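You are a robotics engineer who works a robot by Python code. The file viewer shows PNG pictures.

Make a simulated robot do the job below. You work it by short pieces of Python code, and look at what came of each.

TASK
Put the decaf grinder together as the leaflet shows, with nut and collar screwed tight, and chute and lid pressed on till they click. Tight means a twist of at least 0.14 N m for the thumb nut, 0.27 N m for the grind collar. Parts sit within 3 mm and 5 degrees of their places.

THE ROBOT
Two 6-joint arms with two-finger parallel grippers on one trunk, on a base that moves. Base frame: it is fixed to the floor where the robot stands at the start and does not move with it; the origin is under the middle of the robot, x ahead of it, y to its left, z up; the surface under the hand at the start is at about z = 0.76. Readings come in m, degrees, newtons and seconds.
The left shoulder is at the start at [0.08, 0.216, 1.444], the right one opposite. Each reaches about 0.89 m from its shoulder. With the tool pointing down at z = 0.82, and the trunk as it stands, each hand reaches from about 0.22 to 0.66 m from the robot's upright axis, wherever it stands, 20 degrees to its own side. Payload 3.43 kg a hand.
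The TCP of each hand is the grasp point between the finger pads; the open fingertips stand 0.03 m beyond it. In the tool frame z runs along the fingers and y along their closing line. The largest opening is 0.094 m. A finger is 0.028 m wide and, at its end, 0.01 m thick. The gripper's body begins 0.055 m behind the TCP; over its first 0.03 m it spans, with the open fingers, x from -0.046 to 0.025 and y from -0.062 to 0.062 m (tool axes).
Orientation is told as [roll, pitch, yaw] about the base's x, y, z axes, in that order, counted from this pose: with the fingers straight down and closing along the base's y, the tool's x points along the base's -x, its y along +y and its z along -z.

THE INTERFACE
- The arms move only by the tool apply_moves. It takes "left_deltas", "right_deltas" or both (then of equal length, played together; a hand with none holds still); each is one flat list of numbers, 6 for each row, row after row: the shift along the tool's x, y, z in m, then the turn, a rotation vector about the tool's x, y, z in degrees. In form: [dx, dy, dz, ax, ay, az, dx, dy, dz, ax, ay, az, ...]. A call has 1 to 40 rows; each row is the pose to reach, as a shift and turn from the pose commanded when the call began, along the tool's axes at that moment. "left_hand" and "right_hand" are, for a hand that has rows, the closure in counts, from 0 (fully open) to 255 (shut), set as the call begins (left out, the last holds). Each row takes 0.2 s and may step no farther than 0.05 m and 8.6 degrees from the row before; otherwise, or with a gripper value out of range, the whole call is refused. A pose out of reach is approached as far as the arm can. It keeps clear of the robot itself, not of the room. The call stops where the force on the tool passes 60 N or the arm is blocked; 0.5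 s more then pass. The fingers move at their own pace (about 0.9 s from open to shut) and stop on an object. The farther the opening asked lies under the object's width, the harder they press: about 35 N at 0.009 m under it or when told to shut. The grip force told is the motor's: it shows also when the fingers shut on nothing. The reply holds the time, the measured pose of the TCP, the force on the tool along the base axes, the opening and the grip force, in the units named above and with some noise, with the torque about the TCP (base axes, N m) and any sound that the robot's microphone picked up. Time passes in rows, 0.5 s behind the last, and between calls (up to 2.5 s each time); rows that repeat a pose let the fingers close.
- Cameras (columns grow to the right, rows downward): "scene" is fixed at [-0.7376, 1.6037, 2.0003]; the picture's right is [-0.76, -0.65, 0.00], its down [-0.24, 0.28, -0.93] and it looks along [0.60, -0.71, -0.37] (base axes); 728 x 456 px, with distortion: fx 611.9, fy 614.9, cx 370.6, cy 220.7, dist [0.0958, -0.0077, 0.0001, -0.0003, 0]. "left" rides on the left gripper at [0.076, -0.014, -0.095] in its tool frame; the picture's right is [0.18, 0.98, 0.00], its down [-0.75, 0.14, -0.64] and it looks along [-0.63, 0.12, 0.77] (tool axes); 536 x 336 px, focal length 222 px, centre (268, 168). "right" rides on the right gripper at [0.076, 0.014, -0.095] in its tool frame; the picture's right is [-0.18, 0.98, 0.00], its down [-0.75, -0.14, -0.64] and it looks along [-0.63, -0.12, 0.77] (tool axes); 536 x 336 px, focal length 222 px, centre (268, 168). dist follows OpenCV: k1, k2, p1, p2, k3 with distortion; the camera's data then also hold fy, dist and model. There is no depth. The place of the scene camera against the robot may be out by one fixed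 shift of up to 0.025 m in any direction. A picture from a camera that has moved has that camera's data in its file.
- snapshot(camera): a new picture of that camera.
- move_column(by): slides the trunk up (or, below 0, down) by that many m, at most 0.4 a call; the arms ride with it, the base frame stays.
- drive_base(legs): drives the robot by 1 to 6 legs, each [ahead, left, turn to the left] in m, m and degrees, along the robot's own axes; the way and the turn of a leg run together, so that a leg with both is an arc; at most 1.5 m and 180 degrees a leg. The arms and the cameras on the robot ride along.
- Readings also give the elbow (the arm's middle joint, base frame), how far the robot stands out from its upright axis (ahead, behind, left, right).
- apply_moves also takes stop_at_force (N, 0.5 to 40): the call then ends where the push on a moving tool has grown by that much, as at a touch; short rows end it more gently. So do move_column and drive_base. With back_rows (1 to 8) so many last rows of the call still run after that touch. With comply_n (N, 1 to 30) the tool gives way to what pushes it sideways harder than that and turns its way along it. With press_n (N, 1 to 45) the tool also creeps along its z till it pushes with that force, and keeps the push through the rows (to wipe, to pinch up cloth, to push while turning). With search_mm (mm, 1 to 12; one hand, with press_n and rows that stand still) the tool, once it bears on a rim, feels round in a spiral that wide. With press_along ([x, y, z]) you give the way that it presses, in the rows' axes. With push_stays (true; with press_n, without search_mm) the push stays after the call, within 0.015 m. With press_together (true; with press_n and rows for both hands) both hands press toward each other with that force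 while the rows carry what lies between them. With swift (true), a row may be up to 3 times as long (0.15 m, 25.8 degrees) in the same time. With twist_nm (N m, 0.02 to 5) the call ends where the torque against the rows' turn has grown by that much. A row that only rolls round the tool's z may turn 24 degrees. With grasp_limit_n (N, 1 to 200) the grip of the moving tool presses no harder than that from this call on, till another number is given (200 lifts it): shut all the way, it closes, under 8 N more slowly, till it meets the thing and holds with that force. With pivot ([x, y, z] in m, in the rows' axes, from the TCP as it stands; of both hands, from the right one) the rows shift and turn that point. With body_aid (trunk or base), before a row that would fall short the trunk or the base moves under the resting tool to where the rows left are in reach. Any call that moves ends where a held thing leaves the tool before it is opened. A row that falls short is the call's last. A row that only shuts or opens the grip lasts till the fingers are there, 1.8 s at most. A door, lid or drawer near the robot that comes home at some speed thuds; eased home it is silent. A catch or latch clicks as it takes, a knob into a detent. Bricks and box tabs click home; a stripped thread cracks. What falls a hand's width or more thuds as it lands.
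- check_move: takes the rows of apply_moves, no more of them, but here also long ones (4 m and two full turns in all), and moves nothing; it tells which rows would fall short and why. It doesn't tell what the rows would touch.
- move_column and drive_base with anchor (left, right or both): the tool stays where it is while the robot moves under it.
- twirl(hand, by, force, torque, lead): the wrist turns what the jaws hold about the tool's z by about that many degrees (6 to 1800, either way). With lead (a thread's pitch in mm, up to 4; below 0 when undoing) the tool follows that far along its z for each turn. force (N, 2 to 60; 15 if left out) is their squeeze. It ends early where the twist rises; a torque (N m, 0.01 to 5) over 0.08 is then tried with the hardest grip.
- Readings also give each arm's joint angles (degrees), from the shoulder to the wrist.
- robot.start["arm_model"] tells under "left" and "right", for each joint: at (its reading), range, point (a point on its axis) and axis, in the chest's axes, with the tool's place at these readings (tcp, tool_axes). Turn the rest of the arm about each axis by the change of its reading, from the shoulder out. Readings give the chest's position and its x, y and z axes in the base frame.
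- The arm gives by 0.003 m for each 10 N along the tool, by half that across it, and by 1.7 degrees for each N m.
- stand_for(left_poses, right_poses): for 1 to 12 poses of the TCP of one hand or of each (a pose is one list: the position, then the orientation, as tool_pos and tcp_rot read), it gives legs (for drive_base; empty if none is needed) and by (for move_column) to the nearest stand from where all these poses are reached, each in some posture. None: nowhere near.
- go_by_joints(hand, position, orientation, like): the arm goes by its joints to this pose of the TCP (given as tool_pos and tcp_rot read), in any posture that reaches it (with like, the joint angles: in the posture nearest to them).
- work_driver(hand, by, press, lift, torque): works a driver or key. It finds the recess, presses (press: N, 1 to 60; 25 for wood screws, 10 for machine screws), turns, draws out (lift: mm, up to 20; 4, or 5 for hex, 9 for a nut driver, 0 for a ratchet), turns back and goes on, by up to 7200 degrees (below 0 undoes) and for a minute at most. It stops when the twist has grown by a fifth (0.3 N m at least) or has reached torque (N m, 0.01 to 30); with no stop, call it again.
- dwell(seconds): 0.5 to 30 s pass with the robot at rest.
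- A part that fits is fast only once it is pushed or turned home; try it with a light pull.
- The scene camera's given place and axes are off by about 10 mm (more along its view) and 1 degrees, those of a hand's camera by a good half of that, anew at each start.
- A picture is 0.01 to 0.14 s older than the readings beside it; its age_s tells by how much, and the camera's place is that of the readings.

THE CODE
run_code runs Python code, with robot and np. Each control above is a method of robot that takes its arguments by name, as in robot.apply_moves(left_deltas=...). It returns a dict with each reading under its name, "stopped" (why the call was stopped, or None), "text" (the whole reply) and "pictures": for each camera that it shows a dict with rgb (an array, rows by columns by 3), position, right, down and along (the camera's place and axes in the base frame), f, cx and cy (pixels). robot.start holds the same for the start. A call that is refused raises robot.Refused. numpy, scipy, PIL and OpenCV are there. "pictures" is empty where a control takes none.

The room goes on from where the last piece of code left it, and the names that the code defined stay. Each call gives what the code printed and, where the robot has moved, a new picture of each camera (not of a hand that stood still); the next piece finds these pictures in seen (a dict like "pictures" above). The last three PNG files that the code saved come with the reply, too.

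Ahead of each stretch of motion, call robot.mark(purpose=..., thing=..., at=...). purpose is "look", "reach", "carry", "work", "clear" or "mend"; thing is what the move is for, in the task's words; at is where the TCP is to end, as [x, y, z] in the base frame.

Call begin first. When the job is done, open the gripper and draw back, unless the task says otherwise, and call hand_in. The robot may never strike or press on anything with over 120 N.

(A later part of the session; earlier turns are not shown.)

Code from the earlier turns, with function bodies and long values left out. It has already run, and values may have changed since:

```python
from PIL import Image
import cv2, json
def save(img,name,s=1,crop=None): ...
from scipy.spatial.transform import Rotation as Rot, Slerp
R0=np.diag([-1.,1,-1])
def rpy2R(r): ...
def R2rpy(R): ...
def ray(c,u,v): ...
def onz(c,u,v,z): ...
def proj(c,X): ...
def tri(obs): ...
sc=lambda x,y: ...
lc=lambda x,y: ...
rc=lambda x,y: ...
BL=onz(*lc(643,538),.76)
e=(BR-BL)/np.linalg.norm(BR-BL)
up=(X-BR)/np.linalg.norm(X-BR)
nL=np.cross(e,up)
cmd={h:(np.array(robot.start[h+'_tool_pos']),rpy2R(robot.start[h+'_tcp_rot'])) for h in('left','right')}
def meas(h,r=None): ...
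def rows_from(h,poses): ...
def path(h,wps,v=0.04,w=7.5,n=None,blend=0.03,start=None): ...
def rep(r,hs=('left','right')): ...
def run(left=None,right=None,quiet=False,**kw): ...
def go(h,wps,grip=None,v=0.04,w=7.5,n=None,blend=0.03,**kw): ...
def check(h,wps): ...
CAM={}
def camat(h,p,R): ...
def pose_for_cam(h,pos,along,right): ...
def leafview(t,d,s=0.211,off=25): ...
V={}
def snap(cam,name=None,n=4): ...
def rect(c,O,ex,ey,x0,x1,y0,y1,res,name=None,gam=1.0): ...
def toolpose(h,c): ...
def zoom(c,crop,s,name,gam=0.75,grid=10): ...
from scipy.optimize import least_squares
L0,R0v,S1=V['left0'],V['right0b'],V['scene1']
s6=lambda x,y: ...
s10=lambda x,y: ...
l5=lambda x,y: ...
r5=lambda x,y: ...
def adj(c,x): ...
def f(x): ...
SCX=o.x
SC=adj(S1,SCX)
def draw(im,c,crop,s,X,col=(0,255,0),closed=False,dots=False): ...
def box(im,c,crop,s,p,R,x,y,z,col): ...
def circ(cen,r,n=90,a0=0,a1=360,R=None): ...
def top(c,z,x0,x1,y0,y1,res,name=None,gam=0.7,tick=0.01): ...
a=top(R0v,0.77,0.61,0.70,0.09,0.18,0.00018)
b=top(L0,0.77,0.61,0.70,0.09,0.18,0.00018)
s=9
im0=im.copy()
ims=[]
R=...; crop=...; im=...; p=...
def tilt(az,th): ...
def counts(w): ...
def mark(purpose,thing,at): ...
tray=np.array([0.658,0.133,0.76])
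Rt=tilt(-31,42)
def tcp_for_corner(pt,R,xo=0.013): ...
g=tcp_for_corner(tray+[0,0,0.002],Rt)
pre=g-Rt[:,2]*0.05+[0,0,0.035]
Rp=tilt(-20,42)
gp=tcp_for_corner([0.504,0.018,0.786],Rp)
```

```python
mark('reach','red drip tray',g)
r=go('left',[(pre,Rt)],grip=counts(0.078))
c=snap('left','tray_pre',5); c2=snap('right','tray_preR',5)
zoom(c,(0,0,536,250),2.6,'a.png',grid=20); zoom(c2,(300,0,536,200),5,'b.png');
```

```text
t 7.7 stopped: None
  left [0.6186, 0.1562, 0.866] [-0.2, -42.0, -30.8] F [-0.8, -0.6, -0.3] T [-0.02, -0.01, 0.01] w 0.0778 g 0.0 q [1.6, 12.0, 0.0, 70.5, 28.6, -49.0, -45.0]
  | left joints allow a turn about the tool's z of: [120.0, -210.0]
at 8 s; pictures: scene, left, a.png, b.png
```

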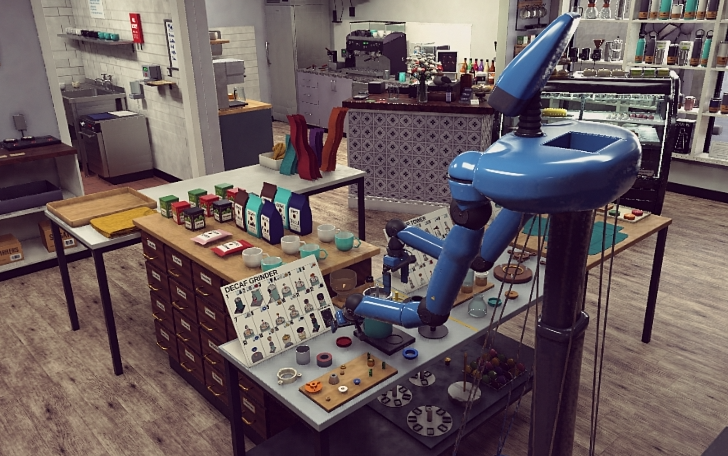

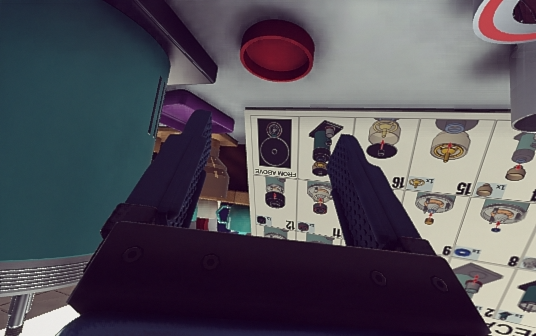

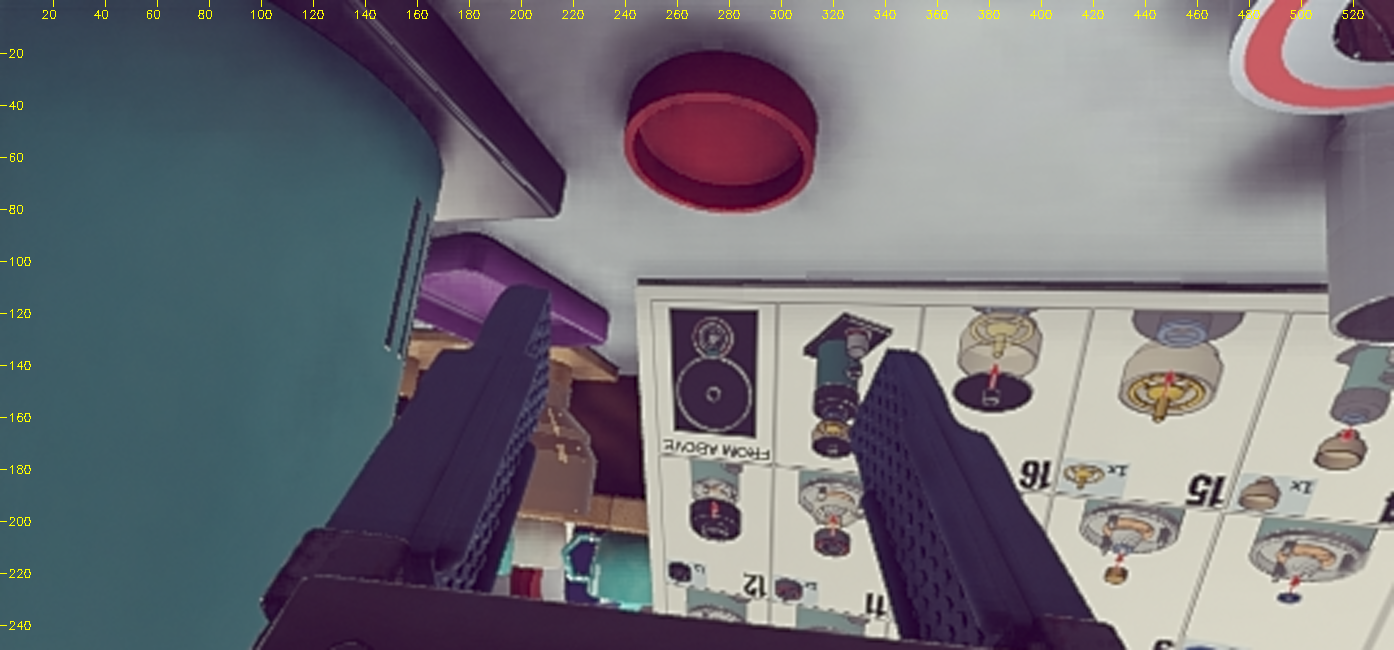

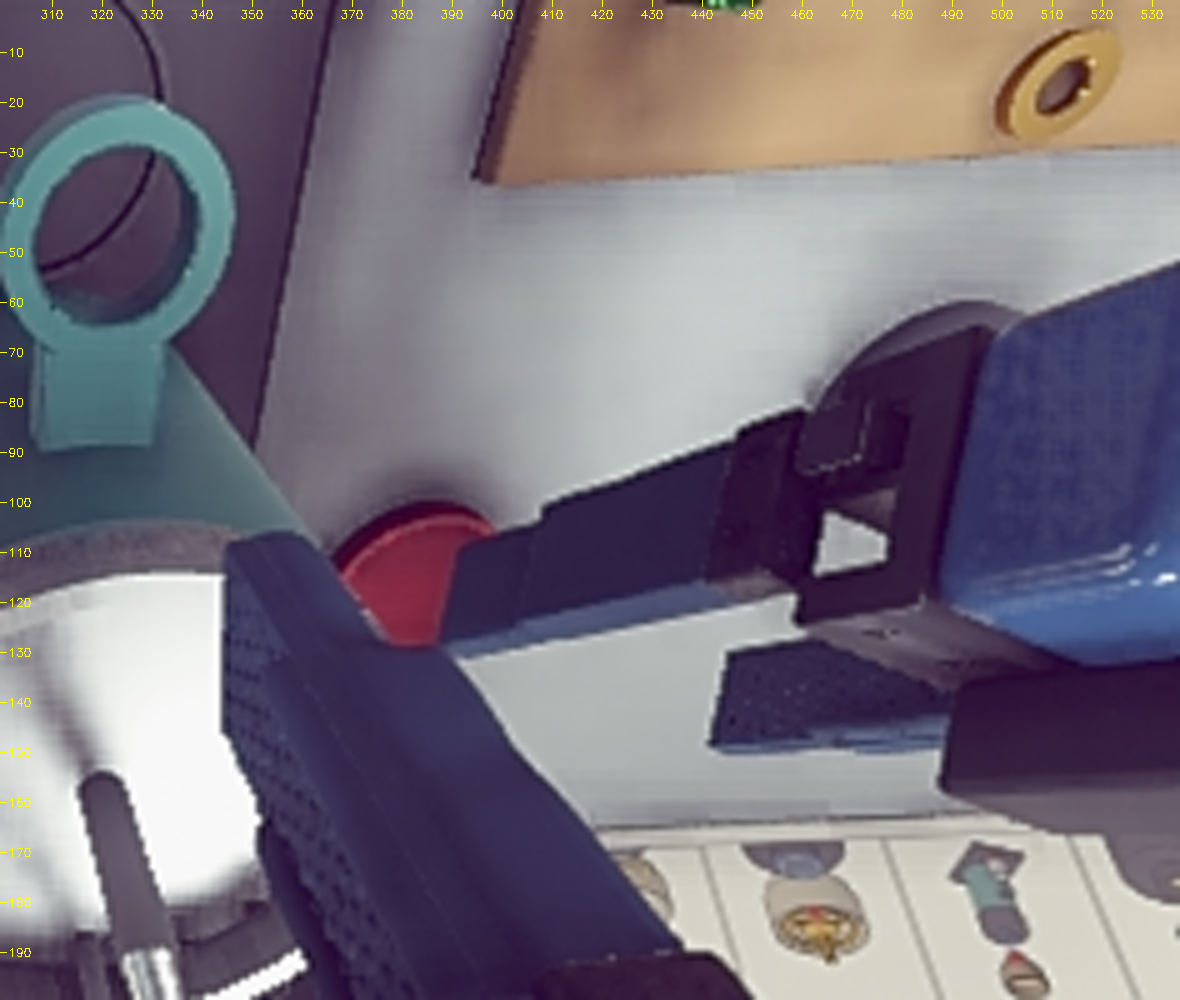

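```python
HE={'left':np.zeros(6),'right':np.zeros(6)}
def hand_of(c):
    return c['hand']
for n,c in V.items():
    if n.startswith('scene'): continue
    c['hand']='right' if (n.startswith('right') or n.endswith('R')) else 'left'
_snap=snap
def snap(cam,name=None,n=4):
    c=_snap(cam,name,n)
    if cam!='scene': c['hand']=cam
    return c
def cal(c,he=None):
    if isinstance(c,str): c=V[c]
    if 'hand' not in c: return adj(c,SCX)
    h=c['hand']
    if 'tp' not in c:
        p,R=toolpose(h,c); U,_,W=np.linalg.svd(R); c['tp']=(c['position']-(U@W)@CAM[h][0],U@W)
    p,R=c['tp']; x=(he or HE)[h]
    A=R@Rot.from_rotvec(x[:3]).as_matrix()@CAM[h][1]
    return dict(position=p+R@(CAM[h][0]+x[3:6]),right=A[:,0],down=A[:,1],along=A[:,2],f=c['f'],cx=c['cx'],cy=c['cy'],rgb=c['rgb'],tp=c['tp'])
def gray(im): return im.astype(np.float32)@np.array([.3,.5,.2],np.float32)
def plane_tracks(names,O,ex,ey,x0,x1,y0,y1,res=0.0007,hw=13,srch=22,thr=0.85,refs=None,maxn=60):
    ims={n:gray(rect(cal(n),O,ex,ey,x0,x1,y0,y1,res)) for n in names}
    tr=[];used=[]
    for ref in refs or names:
        g=cv2.GaussianBlur(ims[ref],(0,0),1.0)
        cs=cv2.goodFeaturesToTrack(g,maxn*3,0.02,14,blockSize=9)
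        for x,y in cs[:,0].astype(int):
            m=hw+srch
            if x<m or y<m or x>=g.shape[1]-m or y>=g.shape[0]-m: continue
            if any(abs(x-a)<12 and abs(y-b)<12 for a,b in used): continue
            T=g[y-hw:y+hw+1,x-hw:x+hw+1]
            if T.min()<3 or np.median(T)<90: continue
            w=lambda a,b:O+(x0+a*res)*ex+(y1-b*res)*ey
            ob=[(ref,proj(cal(ref),w(x,y))[0])]
            for n in names:
                if n==ref: continue
                I=cv2.GaussianBlur(ims[n][y-m:y+m+1,x-m:x+m+1],(0,0),0.8)
                cc=cv2.matchTemplate(I,T,cv2.TM_CCOEFF_NORMED); j,i=np.unravel_index(cc.argmax(),cc.shape)
                if cc.max()<thr or min(i,j)<1 or max(i,j)>2*srch-1: continue
                A=np.array([[1,a,b,a*a,b*b,a*b] for b in(-1,0,1) for a in(-1,0,1)]);k=np.linalg.lstsq(A,cc[j-1:j+2,i-1:i+2].ravel(),rcond=None)[0]
                Hh=np.array([[2*k[3],k[5]],[k[5],2*k[4]]])
                if np.linalg.eigvalsh(Hh).max()>-0.004: continue
                dd=-np.linalg.solve(Hh,k[1:3])
                if abs(dd).max()>1: continue
                ob.append((n,proj(cal(n),w(x+i-srch+dd[0],y+j-srch+dd[1]))[0]))
            if len(ob)>1: tr.append(ob); used.append((x,y))
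    return tr
names=['leaf3','leaf2','leaf1','tray_pre','left0','right0','tray_preR']
TR=plane_tracks(names,BL,e,up,-0.03,0.45,-0.03,0.32,refs=['leaf3','leaf2','leaf1'])
print(len(TR),{n:sum(any(o[0]==n for o in t) for t in TR) for n in names})
def track_res(TR,he,cams=None):
    cams=cams or {}
    for t in TR:
        for n,_ in t:
            if n not in cams: cams[n]=cal(n,he)
    idx=np.array([i for i,t in enumerate(TR) for _ in t]); uv=np.array([o[1] for t in TR for o in t]); nm=[o[0] for t in TR for o in t]
    Pp=np.array([cams[n]['position'] for n in nm]); A=np.array([[cams[n]['right'],cams[n]['down'],cams[n]['along']] for n in nm])
    xy=(uv-[268,168])/222.2
    D=np.einsum('nij,ni->nj',A,np.c_[xy,np.ones(len(xy))]); D/=np.linalg.norm(D,axis=1)[:,None]
    w=np.ones(len(idx))
    for it in range(2):
        M=(np.eye(3)-D[:,:,None]*D[:,None,:])*w[:,None,None]
        SA=np.zeros((len(TR),3,3));Sb=np.zeros((len(TR),3));np.add.at(SA,idx,M);np.add.at(Sb,idx,np.einsum('nij,nj->ni',M,Pp))
        X=np.linalg.solve(SA,Sb[...,None])[...,0]; w=1/np.sum((X[idx]-Pp)**2,1)
    q=np.einsum('nij,nj->ni',A,X[idx]-Pp)
    return (q[:,:2]/q[:,2:]-xy)*222.2,X,nm
def f(x):
    he={'left':x[:6],'right':x[6:]}
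    return np.concatenate([track_res(TR,he)[0].ravel()/0.3,x/np.array([.009]*3+[.004]*3+[.009]*3+[.004]*3)])
o=least_squares(f,np.zeros(12),loss='soft_l1',x_scale=0.003)
sd=np.sqrt(np.diag(np.linalg.inv(o.jac.T@o.jac)));print(o.x.reshape(2,6));print(sd.reshape(2,6))
for he in (HE,{'left':o.x[:6],'right':o.x[6:]}):
    rs,X,nm=track_res(TR,he);print({n:round(float(np.median(np.linalg.norm(rs[[m==n for m in nm]],axis=1))),2) for n in names if n in nm})
print(np.percentile((X-BL)@nL,[5,25,50,75,95]))
```

```text
193 {'leaf3': 100, 'leaf2': 128, 'leaf1': 87, 'tray_pre': 90, 'left0': 49, 'right0': 76, 'tray_preR': 73}
[[ 0.0024 -0.0125  0.003   0.0016 -0.0044  0.0059]
 [ 0.0011 -0.0057  0.0045  0.0037 -0.0037 -0.0021]]
[[0.0006 0.0007 0.0003 0.0002 0.0008 0.0005]
 [0.0013 0.0024 0.003  0.0014 0.0015 0.0013]]
{'leaf3': 0.89, 'leaf2': 0.93, 'leaf1': 0.79, 'tray_pre': 1.23, 'left0': 2.44, 'right0': 4.23, 'tray_preR': 4.44}
{'leaf3': 0.36, 'leaf2': 0.54, 'leaf1': 0.61, 'tray_pre': 0.25, 'left0': 0.31, 'right0': 0.24, 'tray_preR': 0.27}
[-0.002   0.0011  0.003   0.0053  0.0076]
at 8 s; pictures: none, as the robot has not moved
```

```python
HE={'left':o.x[:6].copy(),'right':o.x[6:].copy()}
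TR=plane_tracks(names,BL+0.003*nL,e,up,-0.03,0.45,-0.03,0.32,refs=['leaf3','leaf2','leaf1'],srch=8,thr=0.9)
print(len(TR))
def mk(x,mode):
    he={'left':x[:6],'right':x[6:12]};cams={}
    for i,n in enumerate(names):
        c=cal(n,he)
        if mode>=1: c=adj(c,x[14+6*i:20+6*i])
        cams[n]=c
    T=TR
    if mode!=1:
        T=[[(n,np.array([268,168])+(uv-[268,168])*(1+x[12]+x[13]*np.sum(((uv-[268,168])/222)**2))) for n,uv in t] for t in TR]
    return track_res(T,he,cams)
for mode in (0,1,2):
    N=14+(6*len(names) if mode else 0)
    sg=np.array(([.009]*3+[.004]*3)*2+[.01,.01]+([.002]*3+[.001]*3)*len(names))[:N]
    oo=least_squares(lambda x:np.concatenate([mk(x,mode)[0].ravel()/0.2,x/sg]),np.zeros(N),loss='soft_l1',x_scale=0.003)
    rs,X,nm=mk(oo.x,mode);print(mode,oo.cost,oo.x[:12],oo.x[12:14]);print({n:round(float(np.median(np.linalg.norm(rs[[m==n for m in nm]],axis=1))),2) for n in names if n in nm})
    if mode: print(oo.x[14:].reshape(-1,6))
    Y=X-X.mean(0);nn=np.linalg.svd(Y)[2][2];print('plane',nn,np.median(abs(Y@nn-np.median(Y@nn))))
```

```text
177
0 512.7746557192813 [ 0.0026 -0.0107  0.0049  0.0001 -0.0033  0.0039  0.0034 -0.0011  0.0075  0.0038 -0.0018 -0.0069] [-0.0006  0.0016]
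{'leaf3': 0.25, 'leaf2': 0.49, 'leaf1': 0.37, 'tray_pre': 0.16, 'left0': 0.17, 'right0': 0.17, 'tray_preR': 0.18}
plane [ 0.8548 -0.1111 -0.5069] 0.00024640945090179285
1 53.70663507996314 [ 0.0025 -0.0088  0.0037  0.0007 -0.0025  0.0034  0.0009 -0.0059  0.0031  0.0027 -0.0007 -0.003 ] [0. 0.]
{'leaf3': 0.05, 'leaf2': 0.03, 'leaf1': 0.03, 'tray_pre': 0.05, 'left0': 0.08, 'right0': 0.07, 'tray_preR': 0.06}
[[ 0.0001 -0.0007 -0.0018  0.      0.0007  0.0001]
 [-0.0004 -0.001  -0.0002  0.0001 -0.0005 -0.0002]
 [ 0.      0.0023  0.0004  0.0002  0.0004 -0.0007]
 [ 0.0009 -0.0004  0.001  -0.0004 -0.0003  0.0005]
 [-0.0003 -0.0001  0.0004  0.0002 -0.0002  0.    ]
 [-0.0001  0.0001 -0.0001  0.0001  0.0001 -0.    ]
 [ 0.0001 -0.0003 -0.     -0.0002 -0.0001  0.0002]]
plane [ 0.8598 -0.1102 -0.4986] 0.00016329089716128647
2 53.351220834022094 [ 0.0021 -0.0087  0.0037  0.0009 -0.0027  0.0031  0.0012 -0.004   0.0034  0.0029 -0.0007 -0.0039] [-0.0005  0.0006]
{'leaf3': 0.04, 'leaf2': 0.03, 'leaf1': 0.03, 'tray_pre': 0.05, 'left0': 0.08, 'right0': 0.07, 'tray_preR': 0.06}
[[ 0.0002 -0.0007 -0.0016 -0.      0.0007  0.0002]
 [-0.0004 -0.0013 -0.0001  0.0001 -0.0005 -0.0002]
 [-0.      0.0018  0.0006  0.0003  0.0003 -0.0007]
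 [ 0.0009 -0.0005  0.0003 -0.0005 -0.0002  0.0005]
 [-0.0004  0.0002  0.0007  0.0002 -0.0002  0.    ]
 [-0.0002  0.0001 -0.0001  0.0001  0.0001 -0.    ]
 [ 0.0001 -0.0003 -0.     -0.0002 -0.0001  0.0002]]
plane [ 0.8595 -0.1093 -0.4993] 0.0001440781880800743
at 8 s; pictures: none, as the robot has not moved
```

```python
HE={'left':np.array([0.0025,-0.0088,0.0037,0.0007,-0.0025,0.0034]),'right':np.array([0.0009,-0.0059,0.0031,0.0027,-0.0007,-0.003])}
VC={n:np.zeros(6) for n in V}   # per-view corrections
PAR={}; PRI={}; CIR={}; EDG={}; PTS={}; POBS={}
def cal(c,he=None,vc=None):
    n=c if isinstance(c,str) else None
    if n: c=V[n]
    if 'hand' not in c: return adj(c,SCX)
    h=c['hand']
    if 'tp' not in c:
        p,R=toolpose(h,c); U,_,W=np.linalg.svd(R); c['tp']=(c['position']-(U@W)@CAM[h][0],U@W)
    p,R=c['tp']; x=(he or HE)[h]; d=(vc or VC).get(n)
    if d is not None:
        w=p-0.2*R[:,2]; Q=cv2.Rodrigues(np.array(d[:3],float))[0]; p=w+Q@(p-w)+d[3:]; R=Q@R
    A=R@cv2.Rodrigues(np.array(x[:3],float))[0]@CAM[h][1]
    return dict(position=p+R@(CAM[h][0]+x[3:6]),right=A[:,0],down=A[:,1],along=A[:,2],f=c['f'],cx=c['cx'],cy=c['cy'],rgb=c['rgb'],tp=(p,R))
def par(**kw):
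    for k,v in kw.items():
        if isinstance(v,tuple): PAR[k]=v[0];PRI[k]=v
        else: PAR[k]=v;PRI[k]=(v,0.02)
def ev(s,Q): return eval(s,{'np':np},Q) if isinstance(s,str) else s
_cc={}
def cdef(name,Q,cams=None):
    d=CIR[name]
    if d[0] not in _cc: _cc[d[0]]=compile(d[0],'c','eval')
    v=eval(_cc[d[0]],{'np':np},Q); cen=np.array(v[:3],float); R=np.eye(3)
    if len(d)>1:   # rides with the tool: given in world coords at nominal tool pose d[2], seen while the hand is as in view d[1]
        p,Rv=(cams[d[1]] if cams and d[1] in cams else cal(d[1]))['tp']; cen=p+Rv@cen; R=Rv@d[2]
    if len(v)>4: R=R@cv2.Rodrigues(np.array([v[4],v[5],0.]))[0]
    return cen,v[3],R
def cres(c,cen,r,R,uv):
    A=np.array([c['right'],c['down'],c['along']]); K=np.array([[c['f'],0,c['cx']],[0,c['f'],c['cy']],[0,0,1]])
    Hi=np.linalg.inv(K@A@np.c_[R[:,0],R[:,1],cen-c['position']])
    q=np.c_[uv,np.ones(len(uv))]@Hi.T; xy=q[:,:2]/q[:,2:]; rho=np.linalg.norm(xy,axis=1); nrm=xy/rho[:,None]
    J=(Hi[None,:2,:2]-xy[:,:,None]*Hi[None,2:,:2])/q[:,2,None,None]
    return (rho-r)/np.linalg.norm(np.einsum('ni,nij->nj',nrm,J),axis=1)
from scipy.ndimage import map_coordinates
def edges(view,name,arcs=((0,360),),w=2.0,pol=0,ch=None,thr=6,rel=True,step=1.2):
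    """arcs in degrees; rel: 0 = side nearest the camera. pol +1: brighter outside"""
    c=cal(view);cen,r,R=cdef(name,PAR); q=R.T@(c['position']-cen); a0=np.degrees(np.arctan2(q[1],q[0])) if rel else 0
    img=V[view]['rgb'].astype(np.float32); out=[]
    for a,b in arcs:
        L=np.sum(np.linalg.norm(np.diff(proj(c,circ(cen,r,40,a0+a,a0+b-1e-6,R)),axis=0),axis=1)); n=int(max(3,min(60,L/step)))
        uv=proj(c,circ(cen,r,n,a0+a,a0+b-1e-6,R)); t=proj(c,circ(cen,r,n,a0+a+.5,a0+b+.5-1e-6,R))-uv; t/=np.linalg.norm(t,axis=1)[:,None]
        nn=np.c_[t[:,1],-t[:,0]]; o_=proj(c,circ(cen,r*1.01,n,a0+a,a0+b-1e-6,R))-uv; nn*=np.sign(np.sum(nn*o_,1))[:,None]
        s=np.arange(-w-.5,w+.51,0.125); G=0
        for dt in(-.6,0,.6):
            XY=uv[:,None]+nn[:,None]*s[None,:,None]+t[:,None]*dt
            I=cv2.remap(img,XY[...,0].astype(np.float32),XY[...,1].astype(np.float32),cv2.INTER_CUBIC,borderMode=cv2.BORDER_REPLICATE); G=G+(I[:,8:]-I[:,:-8])/3
        ss=s[4:-4]
        g=np.linalg.norm(G,axis=2) if (pol==0 and ch is None) else (G@np.array(ch if ch is not None else [.58,.58,.58]))
        g=abs(g) if pol==0 else g*pol
        for i in range(n):
            k=g[i].argmax()
            if k==0 or k==len(ss)-1 or g[i,k]<thr or not(1<uv[i,0]<534 and 1<uv[i,1]<334): continue
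            lo,hi=max(0,k-5),min(len(ss),k+6); ww=np.clip(g[i,lo:hi]-0.6*g[i,k],0,None)
            out.append(uv[i]+nn[i]*(ww@ss[lo:hi]/ww.sum()))
    EDG[(view,name)]=np.array(out).reshape(-1,2); return len(out)
def names_in(expr): return set(compile(expr,'c','eval').co_names)&set(PAR)
def solve(free=None,views=(),he=False,tracks=None,only=None,verbose=True,sv=(0.0015,0.0005)):
    E={k:v for k,v in EDG.items() if len(v) and (only is None or only(*k))}; O={k:v for k,v in POBS.items() if only is None or only(*k)}
    if free is None: free=sorted(set().union(*[names_in(CIR[k[1]][0]) for k in E],*[names_in(PTS[k[1]]) for k in O]))
    elif isinstance(free,str): free=[k for k in PAR if any(k.startswith(a) for a in free.split())]
    views=list(views); nf=len(free); nv=6*len(views)
    if not he and not views:
        E={k:v for k,v in E.items() if names_in(CIR[k[1]][0])&set(free)}; O={k:v for k,v in O.items() if names_in(PTS[k[1]])&set(free)}
    allv=set(k[0] for k in E)|set(k[0] for k in O)|set(o[0] for t in (tracks or []) for o in t)|set(CIR[k[1]][1] for k in E if len(CIR[k[1]])>1)
    x0=np.concatenate([[PAR[k] for k in free]]+[VC.get(n,np.zeros(6)) for n in views]+([HE['left'],HE['right']] if he else []))
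    mu=np.concatenate([[PRI[k][0] for k in free],np.zeros(nv+(12 if he else 0))]); sg=np.concatenate([[PRI[k][1] for k in free]]+[[sv[0]]*3+[sv[1]]*3]*len(views)+([[.009]*3+[.004]*3]*2 if he else []))
    base={n:cal(n) for n in allv}
    def unpack(x):
        Q=dict(PAR);Q.update(zip(free,x[:nf])); vc=dict(VC); vc.update({n:x[nf+6*i:nf+6*i+6] for i,n in enumerate(views)})
        return Q,vc,({'left':x[-12:-6],'right':x[-6:]} if he else HE)
    def res(x,det=False):
        Q,vc,h=unpack(x); cams={n:(cal(n,h,vc) if (he or n in views) else base[n]) for n in allv}; out={}
        for (v,cn),uv in E.items(): out[(v,cn)]=cres(cams[v],*cdef(cn,Q,cams),uv)/(0.25*max(1,np.sqrt(len(uv)/12)))
        for (v,pn),(uv,s_) in O.items(): out[(v,pn)]=(proj(cams[v],np.array(ev(PTS[pn],Q)))[0]-uv)/s_
        if tracks: out['tr']=track_res(tracks,h,cams)[0].ravel()/0.25
        if det: return out
        z=np.concatenate(list(out.values())); z=np.sign(z)*np.sqrt(2*(np.sqrt(1+z*z)-1))
        return np.concatenate([z,(x-mu)/sg])
    o=least_squares(res,x0,x_scale=0.001,max_nfev=25)
    Q,vc,h=unpack(o.x); PAR.update({k:float(Q[k]) for k in free}); VC.update({n:np.array(vc[n]) for n in views})
    if he: HE.update({k:np.array(v) for k,v in h.items()})
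    sd=np.sqrt(np.diag(np.linalg.inv(o.jac.T@o.jac)))
    if verbose:
        print('  '.join('%s=%.1f(%.1f)'%(k,PAR[k]*1e3,sd[i]*1e3) for i,k in enumerate(free)))
        d=res(o.x,True); print('rms px:',' '.join('%s/%s:%.2f'%(*k,np.sqrt(np.mean(v**2))*(0.25*max(1,np.sqrt(len(v)/12)) if k in E else O[k][1])) for k,v in d.items() if k!='tr' and (verbose>1 or np.sqrt(np.mean(v**2))>1)))
        if he: print('HE',HE,'sd',sd[-12:])
        if verbose>1:
            for n in views: print(n,VC[n]*1e3)
    return o
def show(view,cs,pad=8,size=600,gam=0.7,crop=None,pts=()):
    c=cal(view); D=[cdef(n,PAR) for n in cs]; XX=[circ(a,b,90,R=R) for a,b,R in D]; PP=[np.array(ev(PTS[k],PAR)) for k in pts]
    if crop is None:
        uv=proj(c,np.vstack(XX+PP)); lo=np.maximum(uv.min(0)-pad,0).astype(int); hi=np.minimum(uv.max(0)+pad,[536,336]).astype(int); crop=(lo[0],lo[1],hi[0],hi[1])
    s=max(1,int(size/max(crop[2]-crop[0],crop[3]-crop[1]))); im=zoom(c,crop,s,None,gam,10 if s>3 else 20)
    for n,X in zip(cs,XX):
        uv=(proj(c,X)-np.array(crop[:2])+.5)*s
        for q in uv[::2]: cv2.circle(im,(int(q[0]),int(q[1])),1,(0,255,0),-1)
        for q in (EDG.get((view,n),np.zeros((0,2)))-np.array(crop[:2])+.5)*s: cv2.circle(im,(int(q[0]),int(q[1])),1,(255,0,255),-1)
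    for X in PP:
        q=(proj(c,X)[0]-np.array(crop[:2])+.5)*s; cv2.drawMarker(im,(int(q[0]),int(q[1])),(0,255,0),0,8)
    cv2.putText(im,view,(30,im.shape[0]-6),0,0.45,(0,255,255),1)
    return im
def sheet(ims,name,cols=3):
    rows=[ims[i:i+cols] for i in range(0,len(ims),cols)]; W=max(sum(i.shape[1] for i in r) for r in rows); H=sum(max(i.shape[0] for i in r) for r in rows)
    o=np.zeros((H,W,3),np.uint8);y=0
    for r in rows:
        x=0
        for i in r: o[y:y+i.shape[0],x:x+i.shape[1]]=i;x+=i.shape[1]
        y+=max(i.shape[0] for i in r)
    Image.fromarray(o).save(name)
solve(free=[],views=names,he=True,tracks=TR,verbose=2)
par(zT=0.76,trx=0.658,try_=0.133,trr=0.03,trh=0.012,cpx=0.737,cpy=0.228,cpr=0.024,cph=0.05,sex=0.504,sey=0.018,sez=0.784,ser=0.0305,tez=0.894,teo=0.019,tei=0.0135)
CIR.update(tr_top=('trx,try_,zT+trh,trr',),tr_bot=('trx,try_,zT,trr',),cp_top=('cpx,cpy,zT+cph,cpr',),cp_bot=('cpx,cpy,zT,cpr',),seat=('sex,sey,sez,ser',),te_o=('sex,sey,tez,teo',),te_i=('sex,sey,tez,tei',))
sheet([show(v,['tr_top','tr_bot'],size=450) for v in('tray_pre','left0','right0')]+[show('right0',['cp_top','cp_bot'],size=450),show('leaf3',['cp_top'],size=450),show('right0',['seat','te_o','te_i'],size=450)],'a.png')
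```

```text
rms px: 
HE {'left': array([ 0.0029, -0.0112,  0.0045,  0.0004, -0.0034,  0.0046]), 'right': array([ 0.0017, -0.0076,  0.0043,  0.0029, -0.0019, -0.0026])} sd [0.0023 0.0026 0.002  0.0013 0.0018 0.0018 0.0029 0.0032 0.0029 0.0014 0.0021 0.0017]
leaf3 [-0.0962 -0.4372 -1.2333  0.0465  0.5393  0.1509]
leaf2 [-0.5295 -0.8006  0.0091  0.0092 -0.5568 -0.0193]
leaf1 [-0.0068  1.2928  0.3235  0.1585  0.2488 -0.429 ]
tray_pre [ 1.1101 -0.6116  0.5965 -0.221  -0.172   0.2286]
left0 [-0.3984 -0.1651  0.482   0.0519 -0.0297  0.0279]
right0 [-0.1531  0.0856 -0.1533  0.0573  0.052  -0.0805]
tray_preR [ 0.0844 -0.2261  0.0603 -0.1024 -0.0816  0.1214]
at 8 s; pictures: a.png
```

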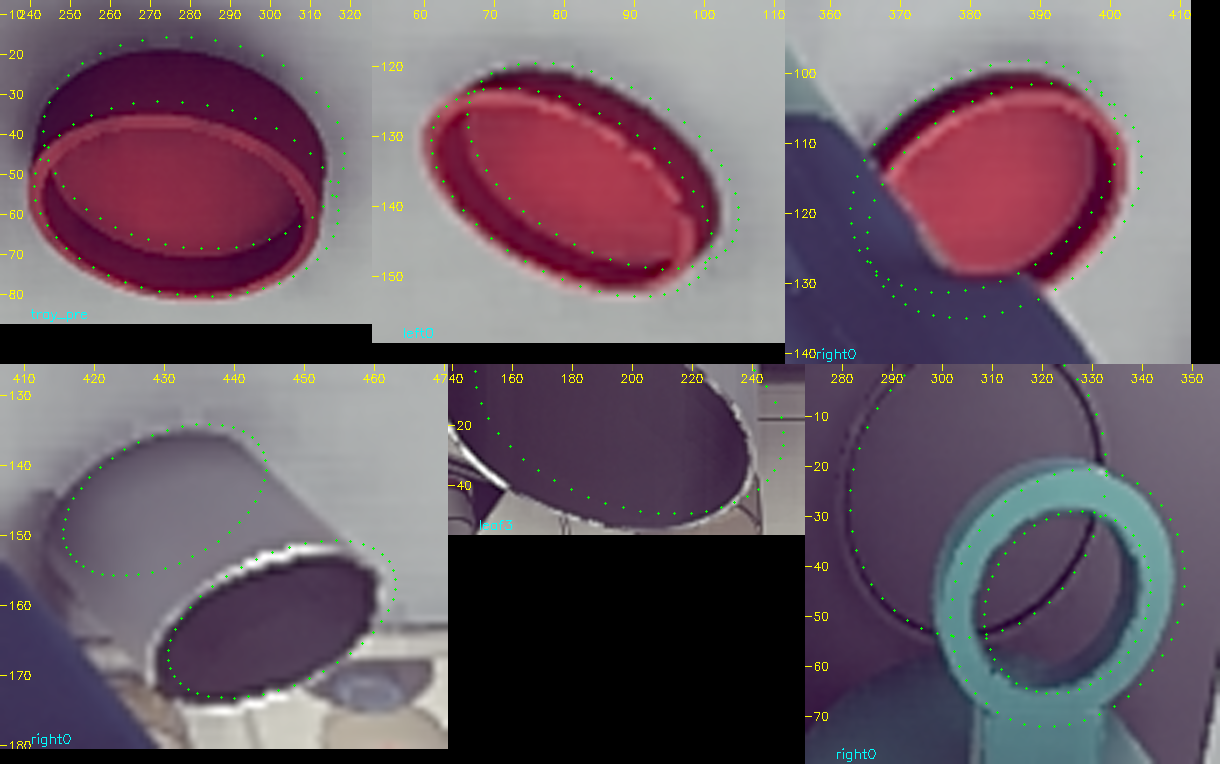

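```python
def fing(view,w,a=0.0125,zt=0.03):
    p,R=cal(view)['tp']; return [p+R@np.array([sx*a,sy*w/2,zt]) for sy in(-1,1) for sx in(1,-1)]
ims=[]
for v,w,crops in(('leaf3',.0941,[(170,100,215,180),(328,128,373,208)]),('right0',.0941,[(175,128,220,208),(332,100,377,180)])):
    for crop in crops:
        im=zoom(cal(v),crop,9,None,0.5,5)
        for X in fing(v,w):
            q=(proj(cal(v),X)[0]-np.array(crop[:2])+.5)*9; cv2.circle(im,(int(q[0]),int(q[1])),2,(0,255,0),-1)
        ims.append(im)
    print(proj(cal(v),fing(v,w)))
sheet(ims,'a.png',4)
crop=(380,55,536,185);s=8;c=cal('tray_preR')
im=zoom(c,crop,s,None,0.55);p,R=cal('tray_pre')['tp']
box(im,c,crop,s,p,R,(-.025,.025),(-.05,.05),(-.055,-.075),(0,255,0))
box(im,c,crop,s,p,R,(-.046,-.025),(-.02,.02),(-.075,-.1),(255,0,0))
box(im,c,crop,s,p,R,(-.0125,.0125),(-.039,-.049),(0,.03),(255,255,0));box(im,c,crop,s,p,R,(-.0125,.0125),(.039,.049),(0,.03),(255,255,0))
Image.fromarray(im).save('b.png')
```

```text
[[199.0441 108.1719]
 [199.7659 143.3742]
 [351.5269 133.6603]
 [336.5256 163.8345]]
[[198.9746 130.7716]
 [212.1685 159.9674]
 [345.0074 105.4193]
 [343.8266 139.5085]]
at 8 s; pictures: a.png, b.png
```

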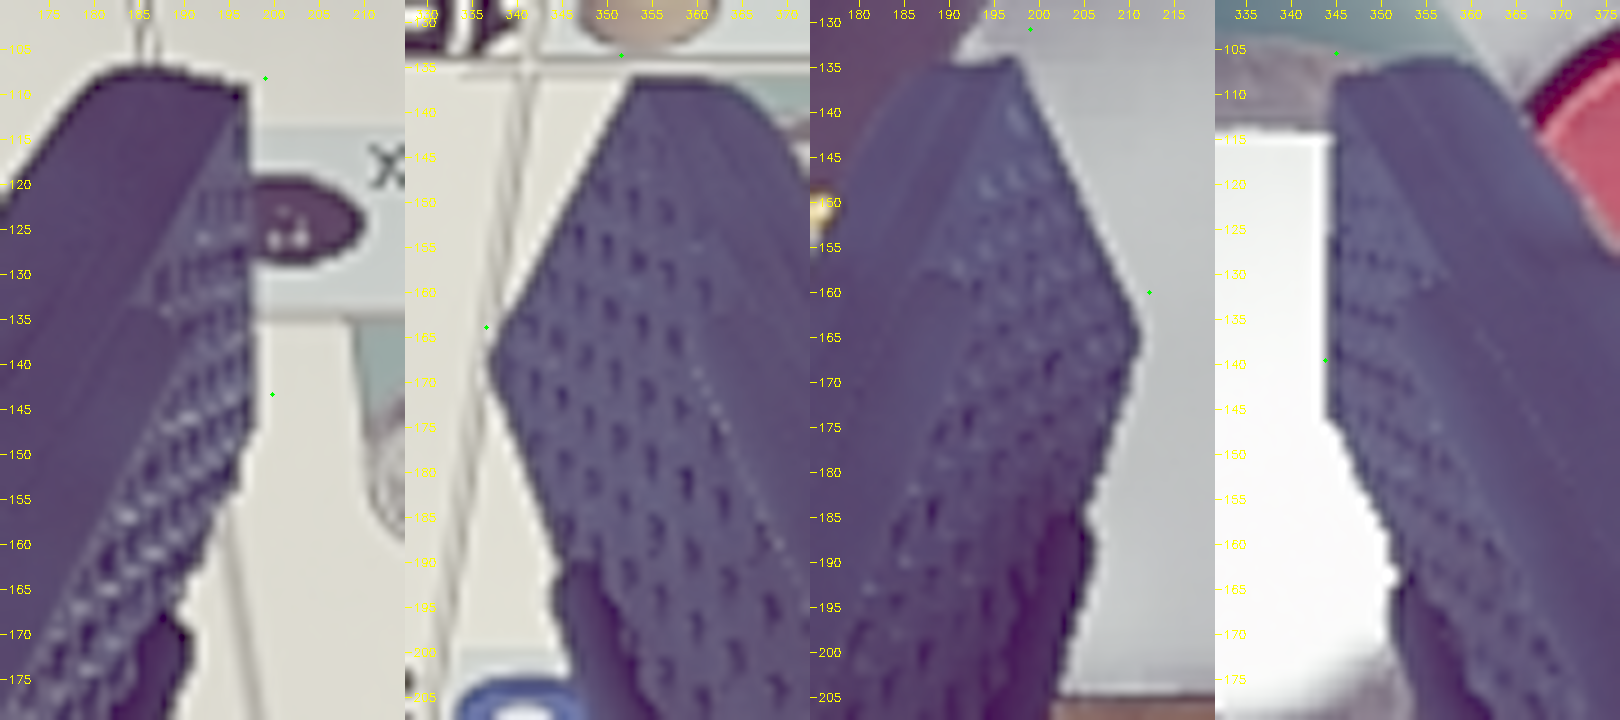

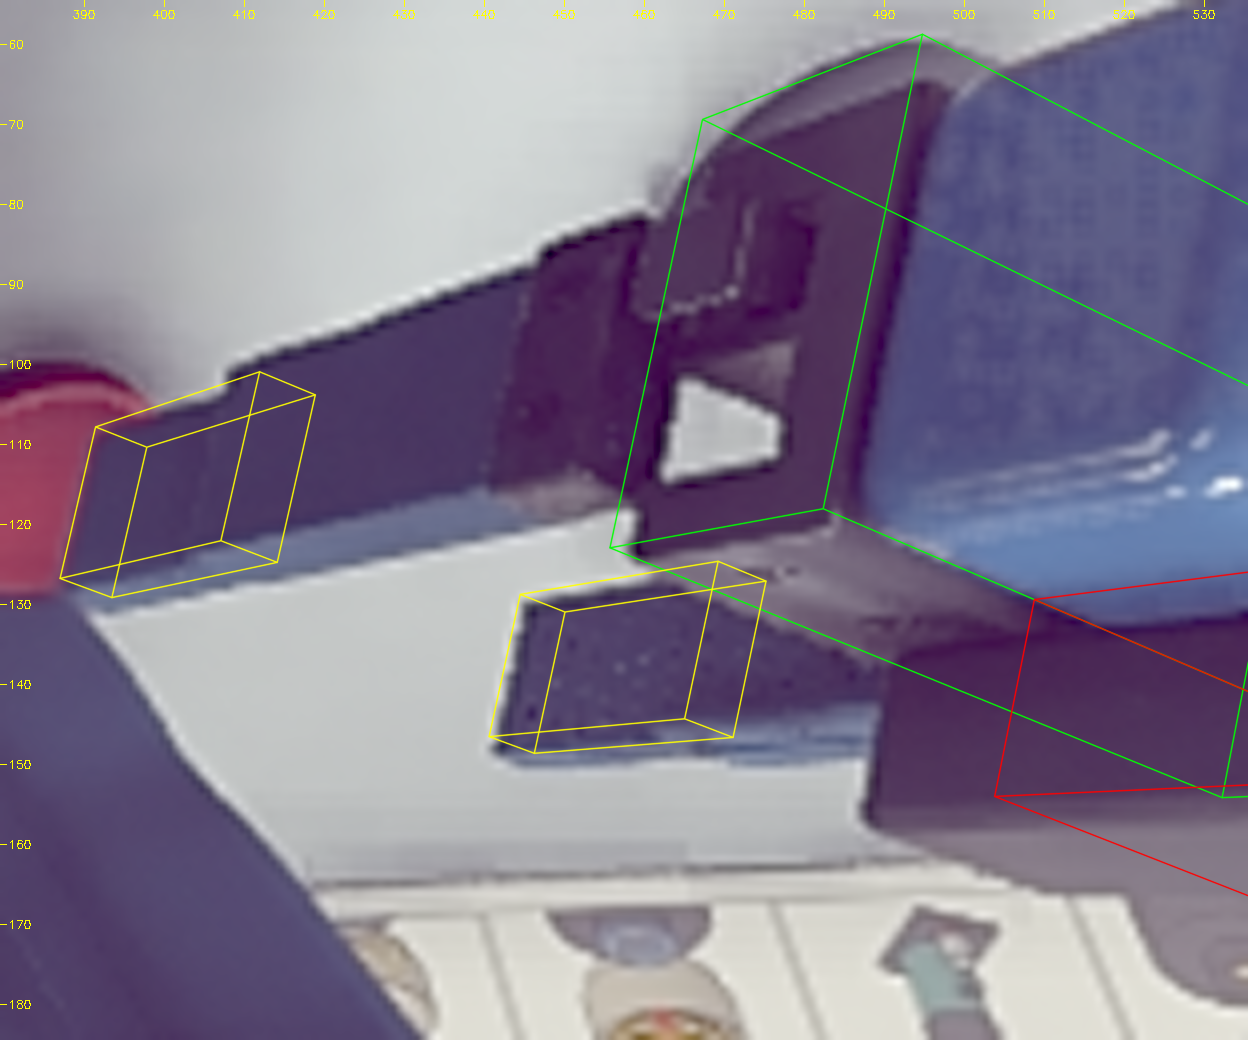

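```python
_cams={}
def Tl(v,x,y,z):
    p,R=(_cams[v] if v in _cams else cal(v))['tp']; return p+R@np.array([x,y,z])
def ev(s,Q):
    if s not in _cc: _cc[s]=compile(s,'c','eval')
    return eval(_cc[s],{'np':np,'T':Tl},Q)
import inspect
_cdef=cdef
def solve(free=None,views=(),he=False,tracks=None,only=None,verbose=True,sv=(0.0012,0.0005)):
    E={k:v for k,v in EDG.items() if len(v) and (only is None or only(*k))}; O={k:v for k,v in POBS.items() if only is None or only(*k)}
    if free is None: free=sorted(set().union(*[names_in(CIR[k[1]][0]) for k in E],*[names_in(PTS[k[1]]) for k in O]))
    elif isinstance(free,str): free=[k for k in PAR if any(k.startswith(a) for a in free.split())]
    views=list(views); nf=len(free); nv=6*len(views)
    if not he:
        E={k:v for k,v in E.items() if names_in(CIR[k[1]][0])&set(free) or k[0] in views}; O={k:v for k,v in O.items() if names_in(PTS[k[1]])&set(free) or k[0] in views}
    allv=set(k[0] for k in E)|set(k[0] for k in O)|set(o[0] for t in (tracks or []) for o in t)|set(CIR[k[1]][1] for k in E if len(CIR[k[1]])>1)|set(views)
    x0=np.concatenate([[PAR[k] for k in free]]+[VC.get(n,np.zeros(6)) for n in views]+([HE['left'],HE['right']] if he else []))
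    mu=np.concatenate([[PRI[k][0] for k in free],np.zeros(nv+(12 if he else 0))]); sg=np.concatenate([[PRI[k][1] for k in free]]+[[sv[0]]*3+[sv[1]]*3]*len(views)+([[.009]*3+[.004]*3]*2 if he else []))
    base={n:cal(n) for n in allv}
    # which blocks each unknown touches
    blocks=list(E)+list(O)+(['tr'] if tracks else [])
    def dep(k):
        if k=='tr': return set(o[0] for t in tracks for o in t)
        ex=CIR[k[1]][0] if k in E else PTS[k[1]]
        return names_in(ex)|{k[0]}|({CIR[k[1]][1]} if k in E and len(CIR[k[1]])>1 else set())|{v for v in allv if "'%s'"%v in ex}
    DP={k:dep(k) for k in blocks}
    def unpack(x):
        Q=dict(PAR);Q.update(zip(free,x[:nf])); vc=dict(VC); vc.update({n:x[nf+6*i:nf+6*i+6] for i,n in enumerate(views)})
        return Q,vc,({'left':x[-12:-6],'right':x[-6:]} if he else HE)
    def blk(k,Q,cams):
        _cams.clear();_cams.update(cams)
        if k=='tr': return track_res(tracks,None,cams)[0].ravel()/0.2
        if k in E: return cres(cams[k[0]],*cdef(k[1],Q,cams),E[k])/(0.25*max(1,np.sqrt(len(E[k])/12)))
        return (proj(cams[k[0]],np.array(ev(PTS[k[1]],Q)))[0]-O[k][0])/O[k][1]
    rob=lambda z:np.sign(z)*np.sqrt(2*(np.sqrt(1+z*z)-1))
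    def allb(x):
        Q,vc,h=unpack(x); cams={n:(cal(n,h,vc) if (he or n in views) else base[n]) for n in allv}
        return {k:blk(k,Q,cams) for k in blocks},cams
    def res(x): return np.concatenate([rob(v) for v in allb(x)[0].values()]+[(x-mu)/sg])
    def jac(x):
        b0,cams=allb(x); off=np.cumsum([0]+[len(b0[k]) for k in blocks]); J=np.zeros((off[-1]+len(x),len(x))); J[off[-1]:]=np.diag(1/sg)
        for i in range(len(x)):
            y=x.copy();y[i]+=1e-6;Q,vc,h=unpack(y);c2=dict(cams)
            if i<nf: key=free[i]
            elif i<nf+nv: key=views[(i-nf)//6];c2[key]=cal(key,h,vc)
            else: key=None;c2={n:cal(n,h,vc) for n in allv}
            for j,k in enumerate(blocks):
                if key is None or key in DP[k]: J[off[j]:off[j+1],i]=(rob(blk(k,Q,c2))-rob(b0[k]))/1e-6
        return J
    o=least_squares(res,x0,jac=jac,x_scale=0.001,max_nfev=30,ftol=1e-5)
    d=allb(o.x)[0]; _cams.clear()
    Q,vc,h=unpack(o.x); PAR.update({k:float(Q[k]) for k in free}); VC.update({n:np.array(vc[n]) for n in views})
    if he: HE.update({k:np.array(v) for k,v in h.items()})
    sd=np.sqrt(np.diag(np.linalg.inv(o.jac.T@o.jac)))
    if verbose:
        print('  '.join('%s=%.1f(%.1f)'%(k,PAR[k]*1e3,sd[i]*1e3) for i,k in enumerate(free)))
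        px={k:np.sqrt(np.mean(v**2))*(0.25*max(1,np.sqrt(len(v)/12)) if k in E else O[k][1]) for k,v in d.items() if k!='tr'}
        print('rms px:',' '.join('%s/%s:%.2f'%(*k,v) for k,v in px.items() if verbose>1 or v>0.5))
        if he: print('HE',HE,'sd',sd[-12:])
        if verbose>1 or len(views)<4:
            for n in views: print(' vc',n,np.round(VC[n]*1e3,2))
    return o
par(fa=(0.0135,0.001),fz=(0.03,0.0007),fo=(0.0,0.0004))
def tipobs(view,own,w,sx,sy,uv,s=0.4):
    k='tip%s%d%d'%(own,sx,sy); PTS[k]="T('%s',%d*fa,%d*(%f+fo),fz)"%(own,sx,sy,w/2); POBS[(view,k)]=(np.array(uv),s)
for (sx,sy),uv in {(1,-1):(197.06,109.06),(-1,-1):(198.06,147.06),(1,1):(352.8,135.9),(-1,1):(336.6,167.5)}.items(): tipobs('leaf3','leaf3',.0941,sx,sy,uv)
for (sx,sy),uv in {(1,-1):(197.4,133.7),(-1,-1):(211.5,165.05),(1,1):(344.8,107.8),(-1,1):(343.8,145.9)}.items(): tipobs('right0','right0',.0941,sx,sy,uv)
tipobs('tray_preR','tray_pre',.0778,1,1,(445.0,129.1),.6);tipobs('tray_preR','tray_pre',.0778,-1,1,(440.9,148.25),.6)
PAR.update(trx=0.659,try_=0.131,trr=0.029,cpy=0.2255,sey=0.0175)
RED=[1,-.5,-.5]
for it,w in enumerate((3,1.5)):
    for v in('tray_pre','left0'):
        edges(v,'tr_top',[(100,260)],w,-1,RED); edges(v,'tr_bot',[(-70,70)],w,1)
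    edges('right0','tr_bot',[(-70,60)],w,1); edges('right0','tr_top',[(95,150),(-150,-95)][1:],w,-1,RED)
    solve('tr zT',verbose=False)
solve(views=names,he=True,tracks=TR,verbose=2)
sheet([show(v,['tr_top','tr_bot'],size=450) for v in('tray_pre','left0','right0')]+[show('right0',['cp_top','cp_bot'],size=450),show('leaf3',['cp_top'],size=450),show('right0',['seat','te_o','te_i'],size=450)],'a.png')
```

```text
fa=13.6(0.1)  fo=0.6(0.2)  fz=29.3(0.6)  trh=12.9(0.3)  trr=28.7(0.1)  trx=656.9(0.7)  try_=131.1(0.4)  zT=759.8(0.7)
rms px: tray_pre/tr_top:0.07 tray_pre/tr_bot:0.17 left0/tr_top:0.14 left0/tr_bot:0.09 right0/tr_bot:0.07 right0/tr_top:0.08 leaf3/tipleaf31-1:0.12 leaf3/tipleaf3-1-1:0.12 leaf3/tipleaf311:0.53 leaf3/tipleaf3-11:0.27 right0/tipright01-1:0.20 right0/tipright0-1-1:0.14 right0/tipright011:0.19 right0/tipright0-11:0.97 tray_preR/tiptray_pre11:0.28 tray_preR/tiptray_pre-11:0.23
HE {'left': array([ 0.0041, -0.0113,  0.004 ,  0.0016, -0.0031,  0.0052]), 'right': array([ 0.0032, -0.0073,  0.0073,  0.005 , -0.0005, -0.002 ])} sd [0.0013 0.0017 0.0012 0.0003 0.0002 0.0007 0.0016 0.0022 0.0014 0.0004 0.0003 0.0008]
 vc leaf3 [-0.25 -0.16 -1.37 -0.07  0.53  0.06]
 vc leaf2 [-0.55 -0.76 -0.17 -0.05 -0.53 -0.04]
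 vc leaf1 [ 0.03  1.08  0.01  0.14  0.33 -0.36]
 vc tray_pre [ 0.92 -0.6   0.37 -0.53 -0.15  0.28]
 vc left0 [ 0.42  0.48  0.81  0.16  0.01 -0.16]
 vc right0 [-0.15 -0.31 -0.05  0.28 -0.07 -0.02]
 vc tray_preR [-0.01 -0.44 -0.12  0.09 -0.07  0.27]
at 8 s; pictures: a.png
```

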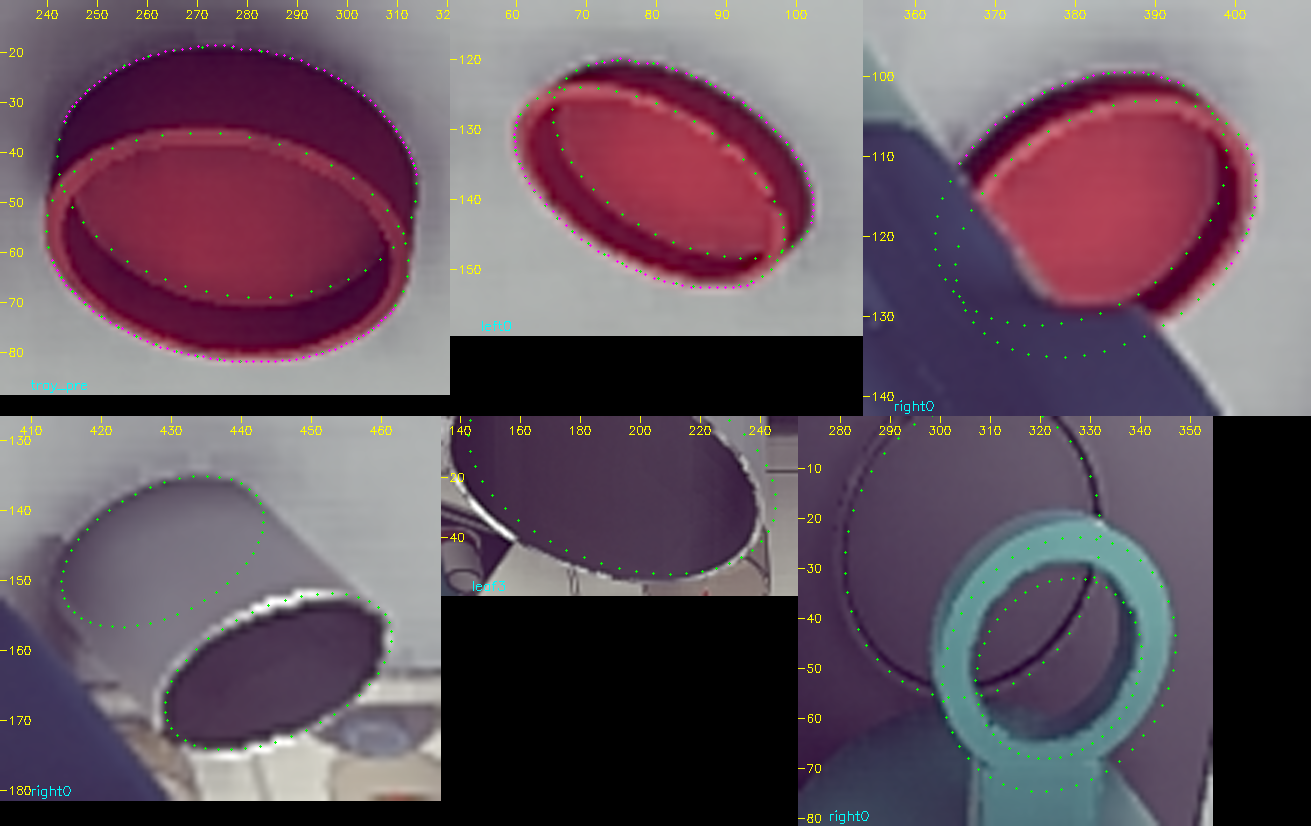

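```python
def now(h):
    c=robot.snapshot(camera=h)['pictures'][h]; p,R=toolpose(h,c); U,_,W=np.linalg.svd(R); R=U@W
    return c['position']-R@CAM[h][0],R
def err(h):
    p,R=now(h); print('  now',h,p,np.round(R2rpy(R),2),'now-cmd mm',np.round((p-cmd[h][0])*1e3,1),np.round(Rot.from_matrix(R@cmd[h][1].T).as_rotvec(degrees=True),2)); return p,R
err('left')
cmd['left']=(cmd['left'][0]+[-0.0015,0.0006,0.0003],cmd['left'][1])
Rt=tilt(-31,45); fw=np.array([np.cos(np.radians(-31)),np.sin(np.radians(-31)),0])
tray=np.array([PAR['trx'],PAR['try_'],0.7598])
g=tcp_for_corner(tray-0.003*fw+[0,0,0.003],Rt,0.0136); print(g,camat('left',g,Rt)['position'])
mark('reach','red drip tray',g)
r=go('left',[(g+[0,0,0.02]-0.006*fw,Rt),(g,Rt)],v=0.022,grip=counts(0.074))
err('left')
c=snap('left','tray_at',3)
sheet([show('tray_at',['tr_top','tr_bot'],size=900,pad=50)],'a.png')
```

```text
now left [0.6198 0.1573 0.8651] [ -0.25 -41.97 -30.83] now-cmd mm [-0.6  1.7 -0. ] [-0.14  0.12  0.  ]
[0.6444 0.1386 0.7936] [0.5335 0.1889 0.8071]
t 9.3 stopped: None
  left [0.6447, 0.1387, 0.7931] [0.3, -45.1, -31.3] F [0.3, -0.5, -0.6] T [-0.01, -0.03, -0.01] w 0.0738 g 0.0 q [-0.3, 24.5, 0.0, 35.4, 49.7, -28.0, -69.0]
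  | left joints allow a turn about the tool's z of: [100.0, -240.0]
  now left [0.6443 0.1385 0.7921] [  0.3  -45.05 -31.27] now-cmd mm [-0.  -0.1 -1.5] [ 0.16 -0.15 -0.06]
at 9 s; pictures: scene, left, a.png
```

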